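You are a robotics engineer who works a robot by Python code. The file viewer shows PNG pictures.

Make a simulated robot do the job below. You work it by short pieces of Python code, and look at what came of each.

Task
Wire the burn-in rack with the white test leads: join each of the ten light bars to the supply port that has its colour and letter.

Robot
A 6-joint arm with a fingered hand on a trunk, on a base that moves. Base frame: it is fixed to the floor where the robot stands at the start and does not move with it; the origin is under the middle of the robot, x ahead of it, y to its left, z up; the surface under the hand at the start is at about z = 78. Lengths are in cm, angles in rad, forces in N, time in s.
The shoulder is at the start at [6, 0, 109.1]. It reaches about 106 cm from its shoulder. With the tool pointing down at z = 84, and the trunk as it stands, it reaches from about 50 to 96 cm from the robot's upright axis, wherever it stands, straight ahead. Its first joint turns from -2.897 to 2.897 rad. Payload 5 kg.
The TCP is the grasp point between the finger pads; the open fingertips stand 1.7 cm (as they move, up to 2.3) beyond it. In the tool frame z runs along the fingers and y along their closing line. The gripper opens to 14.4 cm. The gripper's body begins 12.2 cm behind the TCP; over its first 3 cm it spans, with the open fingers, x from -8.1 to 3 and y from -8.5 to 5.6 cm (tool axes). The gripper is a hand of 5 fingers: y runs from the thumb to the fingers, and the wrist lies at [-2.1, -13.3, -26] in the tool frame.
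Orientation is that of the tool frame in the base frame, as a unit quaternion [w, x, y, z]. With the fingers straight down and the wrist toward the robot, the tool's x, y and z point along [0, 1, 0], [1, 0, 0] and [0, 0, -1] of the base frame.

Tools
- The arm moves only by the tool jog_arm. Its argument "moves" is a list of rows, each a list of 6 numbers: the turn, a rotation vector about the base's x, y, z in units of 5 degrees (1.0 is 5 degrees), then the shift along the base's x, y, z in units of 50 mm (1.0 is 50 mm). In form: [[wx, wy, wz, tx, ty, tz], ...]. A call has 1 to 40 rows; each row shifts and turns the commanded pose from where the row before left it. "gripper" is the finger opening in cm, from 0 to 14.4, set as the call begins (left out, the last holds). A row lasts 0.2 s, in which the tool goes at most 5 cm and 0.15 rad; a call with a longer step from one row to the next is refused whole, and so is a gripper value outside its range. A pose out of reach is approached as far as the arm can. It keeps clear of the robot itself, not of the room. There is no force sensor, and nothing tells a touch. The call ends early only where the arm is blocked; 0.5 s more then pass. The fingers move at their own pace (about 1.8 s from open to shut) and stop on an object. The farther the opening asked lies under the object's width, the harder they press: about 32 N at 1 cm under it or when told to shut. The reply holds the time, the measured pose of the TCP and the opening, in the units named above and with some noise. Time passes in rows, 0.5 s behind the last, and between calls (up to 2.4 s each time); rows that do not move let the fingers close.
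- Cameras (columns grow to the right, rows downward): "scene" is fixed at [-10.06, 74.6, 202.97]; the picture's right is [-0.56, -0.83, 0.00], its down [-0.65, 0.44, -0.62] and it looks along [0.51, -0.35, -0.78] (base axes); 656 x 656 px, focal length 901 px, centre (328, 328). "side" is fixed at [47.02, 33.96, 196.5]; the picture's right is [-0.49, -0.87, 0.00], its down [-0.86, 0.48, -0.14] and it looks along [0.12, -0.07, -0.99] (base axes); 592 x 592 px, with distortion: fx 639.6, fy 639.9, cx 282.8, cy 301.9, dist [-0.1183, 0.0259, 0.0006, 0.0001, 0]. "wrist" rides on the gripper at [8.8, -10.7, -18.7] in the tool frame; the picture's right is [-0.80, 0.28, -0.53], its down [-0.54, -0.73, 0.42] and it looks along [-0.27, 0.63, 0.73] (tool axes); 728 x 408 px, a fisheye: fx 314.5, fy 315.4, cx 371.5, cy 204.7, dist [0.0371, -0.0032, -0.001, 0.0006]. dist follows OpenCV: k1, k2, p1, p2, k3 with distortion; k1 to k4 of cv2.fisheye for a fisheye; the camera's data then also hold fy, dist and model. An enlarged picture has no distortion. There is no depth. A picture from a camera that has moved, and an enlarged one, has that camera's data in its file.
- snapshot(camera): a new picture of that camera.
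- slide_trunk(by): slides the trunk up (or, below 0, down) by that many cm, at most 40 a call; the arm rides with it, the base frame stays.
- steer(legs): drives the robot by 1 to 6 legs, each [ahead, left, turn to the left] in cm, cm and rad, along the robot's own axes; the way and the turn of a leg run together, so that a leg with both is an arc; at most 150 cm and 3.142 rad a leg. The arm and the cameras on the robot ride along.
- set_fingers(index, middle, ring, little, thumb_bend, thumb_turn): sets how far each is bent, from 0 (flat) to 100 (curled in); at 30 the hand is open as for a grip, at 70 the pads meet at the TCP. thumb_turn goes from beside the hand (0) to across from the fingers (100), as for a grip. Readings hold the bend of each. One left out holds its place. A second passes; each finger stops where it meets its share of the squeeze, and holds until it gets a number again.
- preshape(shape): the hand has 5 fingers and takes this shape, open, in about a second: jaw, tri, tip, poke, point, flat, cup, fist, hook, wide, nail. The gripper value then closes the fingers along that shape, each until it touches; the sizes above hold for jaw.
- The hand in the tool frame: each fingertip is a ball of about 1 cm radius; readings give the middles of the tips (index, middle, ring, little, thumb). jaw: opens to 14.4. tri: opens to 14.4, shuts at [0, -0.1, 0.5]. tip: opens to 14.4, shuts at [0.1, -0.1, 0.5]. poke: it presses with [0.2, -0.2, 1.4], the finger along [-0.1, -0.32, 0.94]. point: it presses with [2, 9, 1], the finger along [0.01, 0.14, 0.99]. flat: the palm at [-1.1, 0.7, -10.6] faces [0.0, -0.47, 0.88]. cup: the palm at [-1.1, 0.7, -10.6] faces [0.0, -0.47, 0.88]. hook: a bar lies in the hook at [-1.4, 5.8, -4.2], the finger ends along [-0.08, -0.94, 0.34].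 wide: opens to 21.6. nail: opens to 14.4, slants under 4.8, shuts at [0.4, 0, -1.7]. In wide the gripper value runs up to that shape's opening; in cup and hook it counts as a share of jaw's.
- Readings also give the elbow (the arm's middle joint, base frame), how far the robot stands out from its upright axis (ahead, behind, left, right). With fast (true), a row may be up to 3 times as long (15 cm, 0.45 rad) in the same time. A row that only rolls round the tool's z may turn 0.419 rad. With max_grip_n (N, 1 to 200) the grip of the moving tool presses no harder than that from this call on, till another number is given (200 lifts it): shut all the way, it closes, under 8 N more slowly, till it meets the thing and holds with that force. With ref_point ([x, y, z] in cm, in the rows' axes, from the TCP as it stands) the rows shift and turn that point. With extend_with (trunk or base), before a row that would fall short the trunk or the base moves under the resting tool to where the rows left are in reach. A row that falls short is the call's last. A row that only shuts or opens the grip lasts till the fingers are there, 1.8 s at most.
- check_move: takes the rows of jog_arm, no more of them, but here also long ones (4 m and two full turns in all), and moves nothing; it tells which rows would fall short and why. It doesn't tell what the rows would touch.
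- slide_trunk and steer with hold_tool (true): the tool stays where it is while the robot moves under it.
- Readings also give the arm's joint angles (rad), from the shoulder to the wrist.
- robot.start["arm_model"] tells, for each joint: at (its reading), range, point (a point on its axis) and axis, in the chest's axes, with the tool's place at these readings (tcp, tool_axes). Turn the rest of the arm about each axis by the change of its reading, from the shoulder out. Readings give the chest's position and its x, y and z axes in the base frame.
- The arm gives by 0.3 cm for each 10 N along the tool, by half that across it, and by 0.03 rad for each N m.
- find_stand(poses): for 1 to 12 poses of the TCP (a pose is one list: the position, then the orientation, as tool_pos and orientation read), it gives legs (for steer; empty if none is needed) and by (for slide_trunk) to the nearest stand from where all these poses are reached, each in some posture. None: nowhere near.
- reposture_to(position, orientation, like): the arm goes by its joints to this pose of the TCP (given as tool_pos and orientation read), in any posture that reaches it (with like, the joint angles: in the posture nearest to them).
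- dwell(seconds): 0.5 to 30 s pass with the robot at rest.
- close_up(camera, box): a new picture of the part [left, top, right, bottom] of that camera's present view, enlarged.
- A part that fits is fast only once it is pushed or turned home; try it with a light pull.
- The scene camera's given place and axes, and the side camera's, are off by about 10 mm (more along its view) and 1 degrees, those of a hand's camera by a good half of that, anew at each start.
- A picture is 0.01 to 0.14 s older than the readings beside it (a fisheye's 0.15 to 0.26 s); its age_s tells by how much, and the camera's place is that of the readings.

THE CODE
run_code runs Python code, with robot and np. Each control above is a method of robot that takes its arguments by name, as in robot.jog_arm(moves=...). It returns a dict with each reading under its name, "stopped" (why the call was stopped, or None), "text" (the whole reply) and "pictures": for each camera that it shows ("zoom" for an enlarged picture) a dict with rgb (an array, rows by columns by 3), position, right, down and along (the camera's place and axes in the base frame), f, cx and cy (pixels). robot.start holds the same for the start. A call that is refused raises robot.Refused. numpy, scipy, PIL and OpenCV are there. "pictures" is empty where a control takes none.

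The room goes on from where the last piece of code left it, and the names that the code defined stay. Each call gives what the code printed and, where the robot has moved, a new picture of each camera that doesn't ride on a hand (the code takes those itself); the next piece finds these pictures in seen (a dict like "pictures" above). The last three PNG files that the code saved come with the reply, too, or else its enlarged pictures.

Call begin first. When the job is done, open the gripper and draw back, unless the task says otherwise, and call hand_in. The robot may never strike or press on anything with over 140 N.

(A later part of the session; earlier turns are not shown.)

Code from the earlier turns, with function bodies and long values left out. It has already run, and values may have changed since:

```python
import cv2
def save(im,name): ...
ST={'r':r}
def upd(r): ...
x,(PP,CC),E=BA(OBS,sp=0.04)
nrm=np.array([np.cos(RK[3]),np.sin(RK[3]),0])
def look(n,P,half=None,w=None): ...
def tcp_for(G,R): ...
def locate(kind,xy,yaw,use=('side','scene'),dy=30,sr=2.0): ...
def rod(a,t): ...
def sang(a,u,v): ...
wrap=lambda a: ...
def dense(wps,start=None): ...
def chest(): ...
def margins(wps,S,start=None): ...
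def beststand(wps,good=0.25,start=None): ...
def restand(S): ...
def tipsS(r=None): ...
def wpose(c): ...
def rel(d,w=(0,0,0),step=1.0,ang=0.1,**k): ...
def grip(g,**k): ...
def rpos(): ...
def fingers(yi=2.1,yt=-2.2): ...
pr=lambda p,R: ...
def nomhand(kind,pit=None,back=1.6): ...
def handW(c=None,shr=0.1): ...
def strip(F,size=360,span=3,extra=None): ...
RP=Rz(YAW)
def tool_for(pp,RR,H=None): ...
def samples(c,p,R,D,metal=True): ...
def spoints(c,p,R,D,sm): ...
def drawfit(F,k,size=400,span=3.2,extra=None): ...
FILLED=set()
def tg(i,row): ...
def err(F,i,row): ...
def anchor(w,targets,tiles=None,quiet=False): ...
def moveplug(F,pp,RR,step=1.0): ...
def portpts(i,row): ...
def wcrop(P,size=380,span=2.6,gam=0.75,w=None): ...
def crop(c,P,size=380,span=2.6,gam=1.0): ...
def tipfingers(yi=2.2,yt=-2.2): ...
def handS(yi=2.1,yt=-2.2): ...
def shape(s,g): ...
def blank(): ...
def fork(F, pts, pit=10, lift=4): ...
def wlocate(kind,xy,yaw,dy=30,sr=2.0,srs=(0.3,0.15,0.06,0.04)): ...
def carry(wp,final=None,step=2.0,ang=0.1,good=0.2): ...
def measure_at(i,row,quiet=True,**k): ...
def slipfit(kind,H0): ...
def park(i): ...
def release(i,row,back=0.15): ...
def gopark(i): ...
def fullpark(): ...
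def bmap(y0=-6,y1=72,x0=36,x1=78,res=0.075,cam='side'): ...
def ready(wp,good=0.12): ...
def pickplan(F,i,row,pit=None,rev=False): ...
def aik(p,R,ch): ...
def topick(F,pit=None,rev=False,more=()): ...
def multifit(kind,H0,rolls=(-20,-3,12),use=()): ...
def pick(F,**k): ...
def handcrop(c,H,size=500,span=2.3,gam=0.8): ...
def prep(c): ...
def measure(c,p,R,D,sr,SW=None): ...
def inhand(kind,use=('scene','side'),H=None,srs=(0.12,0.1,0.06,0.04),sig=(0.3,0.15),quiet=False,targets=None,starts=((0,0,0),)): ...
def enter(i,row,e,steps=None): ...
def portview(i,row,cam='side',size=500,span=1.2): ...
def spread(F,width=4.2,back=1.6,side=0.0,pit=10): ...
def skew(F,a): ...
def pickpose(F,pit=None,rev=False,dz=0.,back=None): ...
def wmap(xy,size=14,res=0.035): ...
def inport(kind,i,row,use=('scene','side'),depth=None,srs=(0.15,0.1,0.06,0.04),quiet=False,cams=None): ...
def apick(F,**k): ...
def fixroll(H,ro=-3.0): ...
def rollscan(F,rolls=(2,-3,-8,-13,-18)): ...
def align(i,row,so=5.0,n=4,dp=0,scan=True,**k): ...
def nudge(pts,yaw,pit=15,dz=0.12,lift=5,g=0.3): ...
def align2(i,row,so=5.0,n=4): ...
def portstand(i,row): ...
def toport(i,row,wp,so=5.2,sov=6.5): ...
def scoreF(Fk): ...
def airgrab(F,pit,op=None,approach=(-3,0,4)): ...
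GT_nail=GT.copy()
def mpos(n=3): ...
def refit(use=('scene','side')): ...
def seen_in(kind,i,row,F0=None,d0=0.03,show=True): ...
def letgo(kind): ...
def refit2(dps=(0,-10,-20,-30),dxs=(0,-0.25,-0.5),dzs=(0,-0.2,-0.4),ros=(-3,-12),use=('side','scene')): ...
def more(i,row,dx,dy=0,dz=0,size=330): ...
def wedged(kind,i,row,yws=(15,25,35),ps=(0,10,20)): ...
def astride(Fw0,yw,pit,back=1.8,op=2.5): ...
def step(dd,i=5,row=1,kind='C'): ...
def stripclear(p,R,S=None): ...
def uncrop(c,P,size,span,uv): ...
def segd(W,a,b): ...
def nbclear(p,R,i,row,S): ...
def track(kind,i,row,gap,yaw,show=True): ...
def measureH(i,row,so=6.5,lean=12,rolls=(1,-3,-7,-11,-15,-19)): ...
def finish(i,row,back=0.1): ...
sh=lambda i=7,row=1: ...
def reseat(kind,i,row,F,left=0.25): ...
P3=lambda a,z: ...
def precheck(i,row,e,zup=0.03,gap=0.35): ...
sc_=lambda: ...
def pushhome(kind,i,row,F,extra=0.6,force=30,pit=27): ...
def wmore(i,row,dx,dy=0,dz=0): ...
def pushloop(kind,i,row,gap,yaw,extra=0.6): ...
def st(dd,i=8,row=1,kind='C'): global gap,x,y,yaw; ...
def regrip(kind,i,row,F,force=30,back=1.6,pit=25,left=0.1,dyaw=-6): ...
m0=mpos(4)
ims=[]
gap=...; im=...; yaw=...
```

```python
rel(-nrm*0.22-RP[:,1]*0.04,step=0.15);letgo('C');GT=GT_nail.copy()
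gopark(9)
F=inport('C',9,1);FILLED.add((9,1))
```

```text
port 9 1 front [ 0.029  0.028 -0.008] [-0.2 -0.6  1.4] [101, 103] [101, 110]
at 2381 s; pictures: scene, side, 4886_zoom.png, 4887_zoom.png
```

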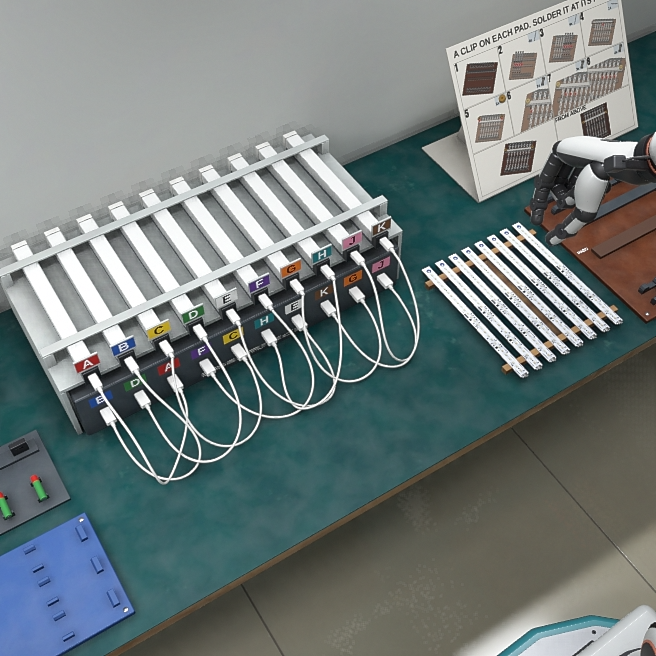

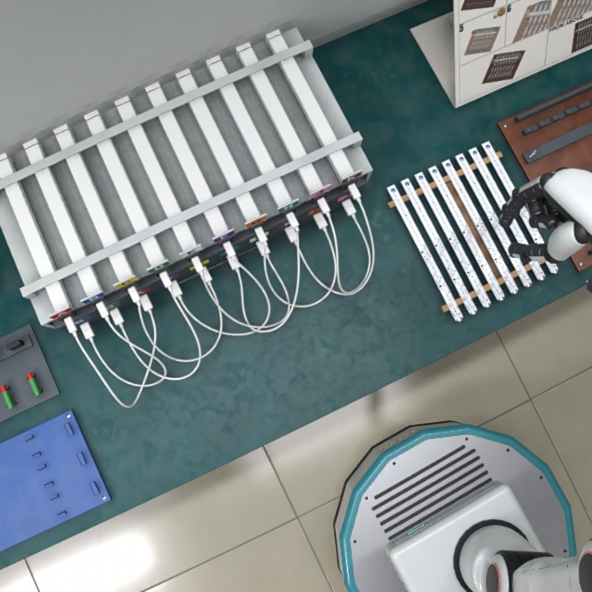

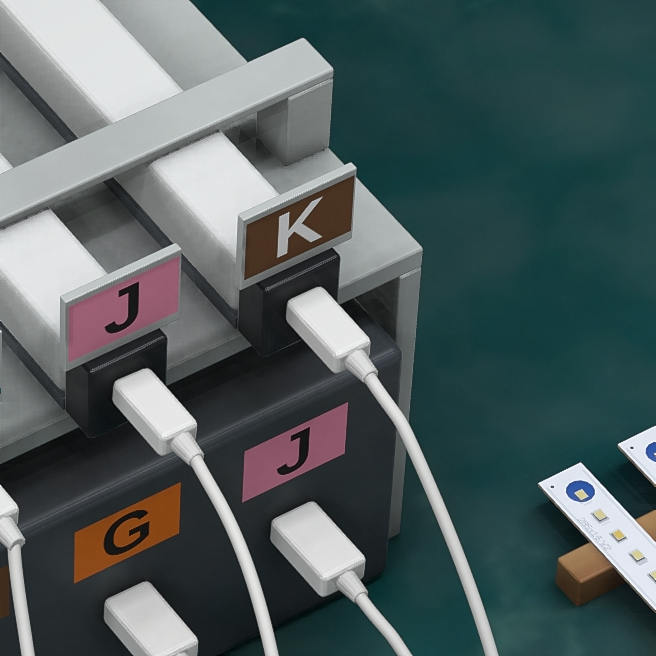

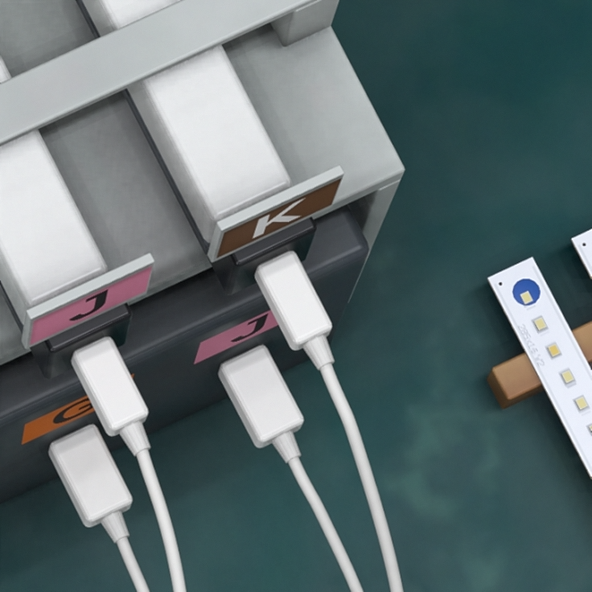

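```python
FIN={}
for row,kind in ((0,'A'),(1,'C')):
    for i in range(10): FIN[i,row]=inport(kind,i,row)
z1=robot.close_up(camera='scene',box=[60,290,280,510])['pictures']['zoom']['rgb']
z2=robot.close_up(camera='scene',box=[210,205,435,430])['pictures']['zoom']['rgb']
save(np.hstack([z1,z2]),'a.png')
z1=robot.close_up(camera='side',box=[45,225,245,425])['pictures']['zoom']['rgb']
z2=robot.close_up(camera='side',box=[185,160,385,360])['pictures']['zoom']['rgb']
save(np.hstack([z1,z2]),'b.png')
```

```text
port 0 0 front [-0.023  0.022  0.006] [0.5 1.7 0.8] [103, 113] [110, 117]
port 1 0 front [-0.047 -0.007  0.024] [2.1 0.5 1.3] [109, 113] [109, 117]
port 2 0 front [-0.026  0.005  0.009] [ 0.8 -0.6  1.5] [101, 106] [103, 113]
port 3 0 front [-0.011  0.01   0.005] [1.5 0.9 1.5] [108, 65] [108, 66]
port 4 0 front [-0.04  -0.006  0.017] [ 2.2  0.7 -0.2] [101, 82] [102, 86]
port 5 0 front [-0.015  0.04   0.015] [-1.3  0.9  1.8] [107, 73] [107, 79]
port 6 0 front [-0.005  0.018  0.004] [0.8 1.3 1.8] [97, 78] [99, 82]
port 7 0 front [0.005 0.037 0.026] [0.2 0.1 0.4] [106, 86] [106, 100]
port 8 0 front [0.023 0.04  0.009] [0.2 0.4 1.8] [106, 118] [106, 118]
port 9 0 front [0.011 0.029 0.01 ] [0.9 0.4 1.4] [105, 118] [105, 118]
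port 0 1 front [-0.025  0.029  0.005] [0.9 1.  1.2] [103, 105] [103, 107]
port 1 1 front [-0.03   0.014 -0.004] [2.7 0.7 0.5] [104, 103] [104, 104]
port 2 1 front [-0.021  0.018  0.003] [ 1.7 -0.4  1.2] [103, 91] [103, 95]
port 3 1 front [0.    0.033 0.009] [0.2 0.1 1.6] [103, 94] [103, 105]
port 4 1 front [0.008 0.03  0.004] [-0.3 -1.5  1.1] [102, 98] [102, 103]
port 5 1 front [0.007 0.039 0.012] [ 0.2 -0.4  3.8] [101, 93] [101, 101]
port 6 1 front [-0.008  0.037  0.011] [-0.5 -0.2  1.6] [101, 94] [101, 101]
port 7 1 front [0.006 0.04  0.017] [ 0.  -0.8  4.4] [101, 93] [101, 100]
port 8 1 front [0.011 0.033 0.005] [-0.1 -0.8  3.9] [101, 104] [101, 111]
port 9 1 front [ 0.029  0.028 -0.009] [-0.2 -0.6  1.4] [101, 103] [101, 110]
at 2381 s; pictures: a.png, b.png
```

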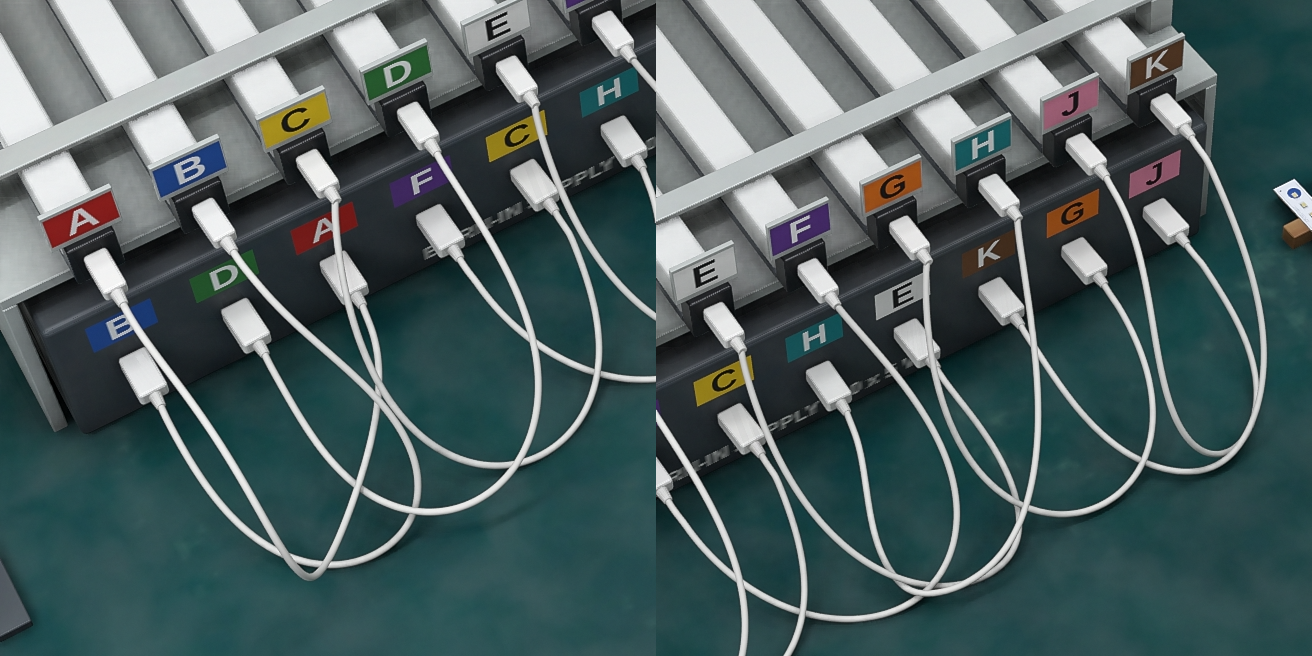

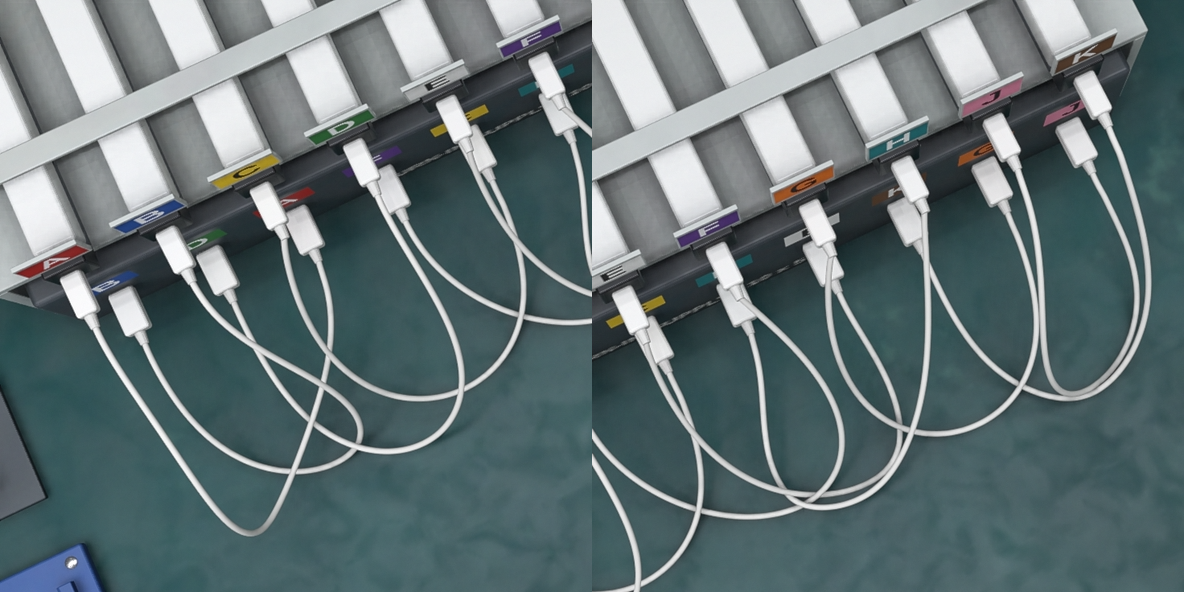

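```python
print(rpos());fullpark();grip(10);print(rpos(),ST['r']['grip_width'])
upd(robot.dwell(seconds=8))
for i in (1,4): inport('A',i,0)
ims=[]
for n in ('scene','side'):
    a=robot.start['pictures'][n]['rgb'];b=robot.snapshot(camera=n)['pictures'][n]['rgb']
    d=np.abs(cv2.GaussianBlur(a,(3,3),0).astype(int)-cv2.GaussianBlur(b,(3,3),0).astype(int)).max(2)
    ims.append(np.hstack([cv2.resize(x,(560,560)) for x in (a,b,np.repeat(np.clip(d*3,0,255).astype(np.uint8)[...,None],3,2))]))
save(np.vstack(ims),'a.png')
save(np.vstack([np.hstack([crop(look(n,PP[i,0]-nrm*1.2),PP[i,0]-nrm*1.0,330,2.0,0.8) for i in (0,1,4,8)]) for n in ('scene','side')]),'b.png')
```

```text
[ 50.01  -7.91 104.01]
[ 46.89  -8.19 104.13] 10.06
port 1 0 front [-0.047 -0.007  0.023] [2.1 0.5 1.3] [109, 113] [109, 117]
port 4 0 front [-0.04  -0.006  0.017] [ 2.2  0.7 -0.2] [101, 82] [102, 86]
at 2392 s; pictures: scene, side, a.png, b.png
```

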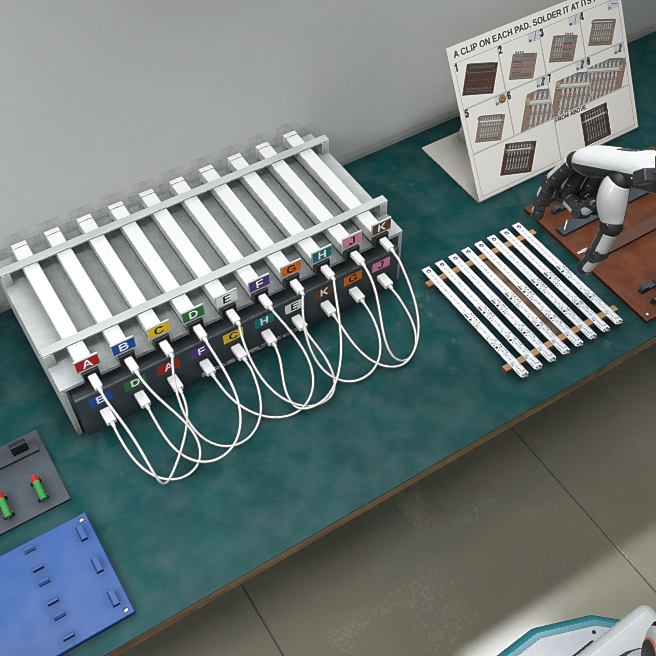

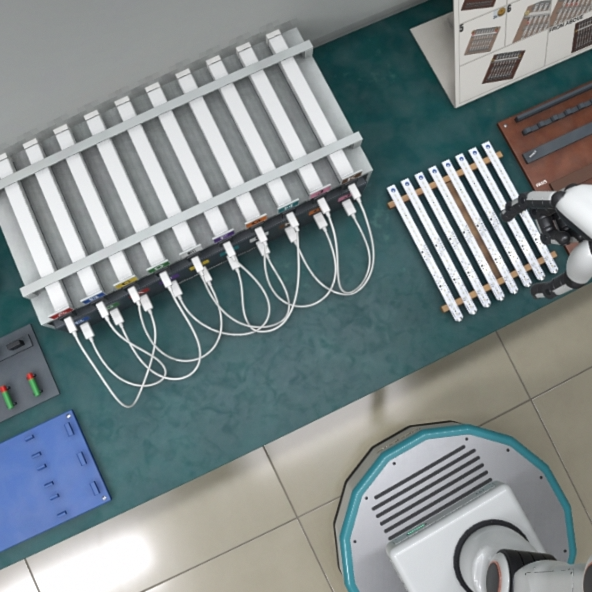

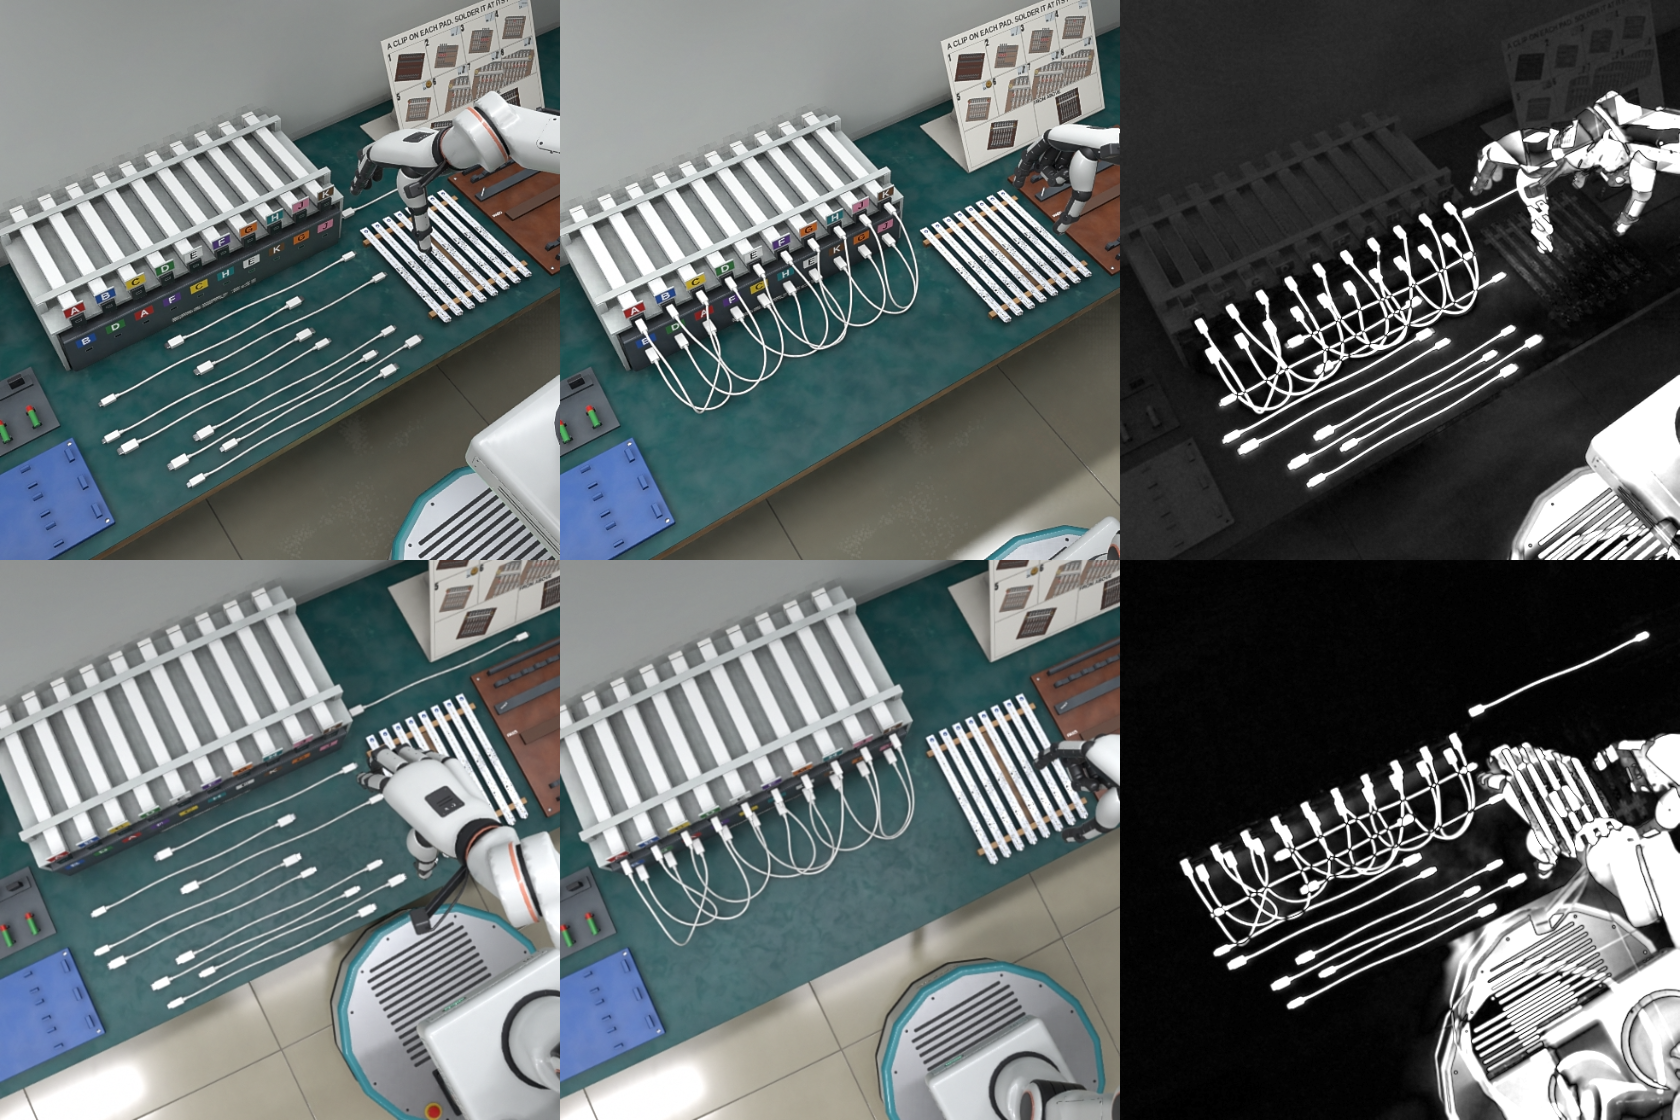

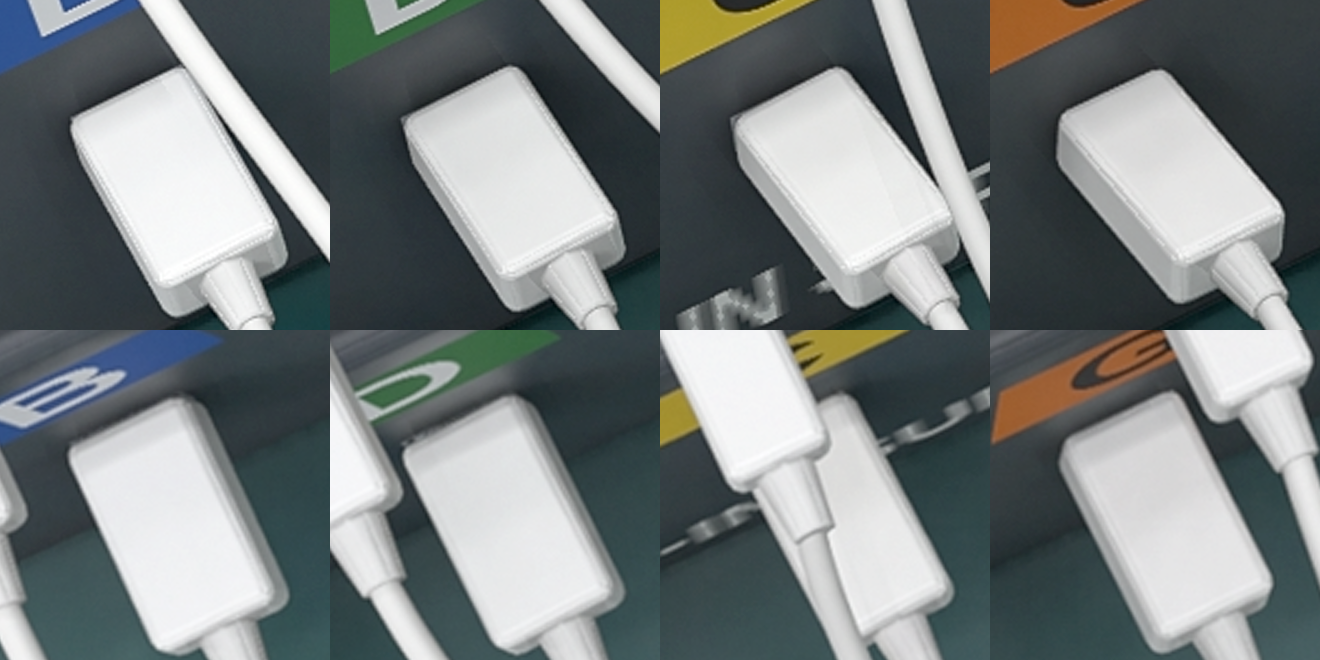

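Request:
hand_in()

```text
Handed in.
```

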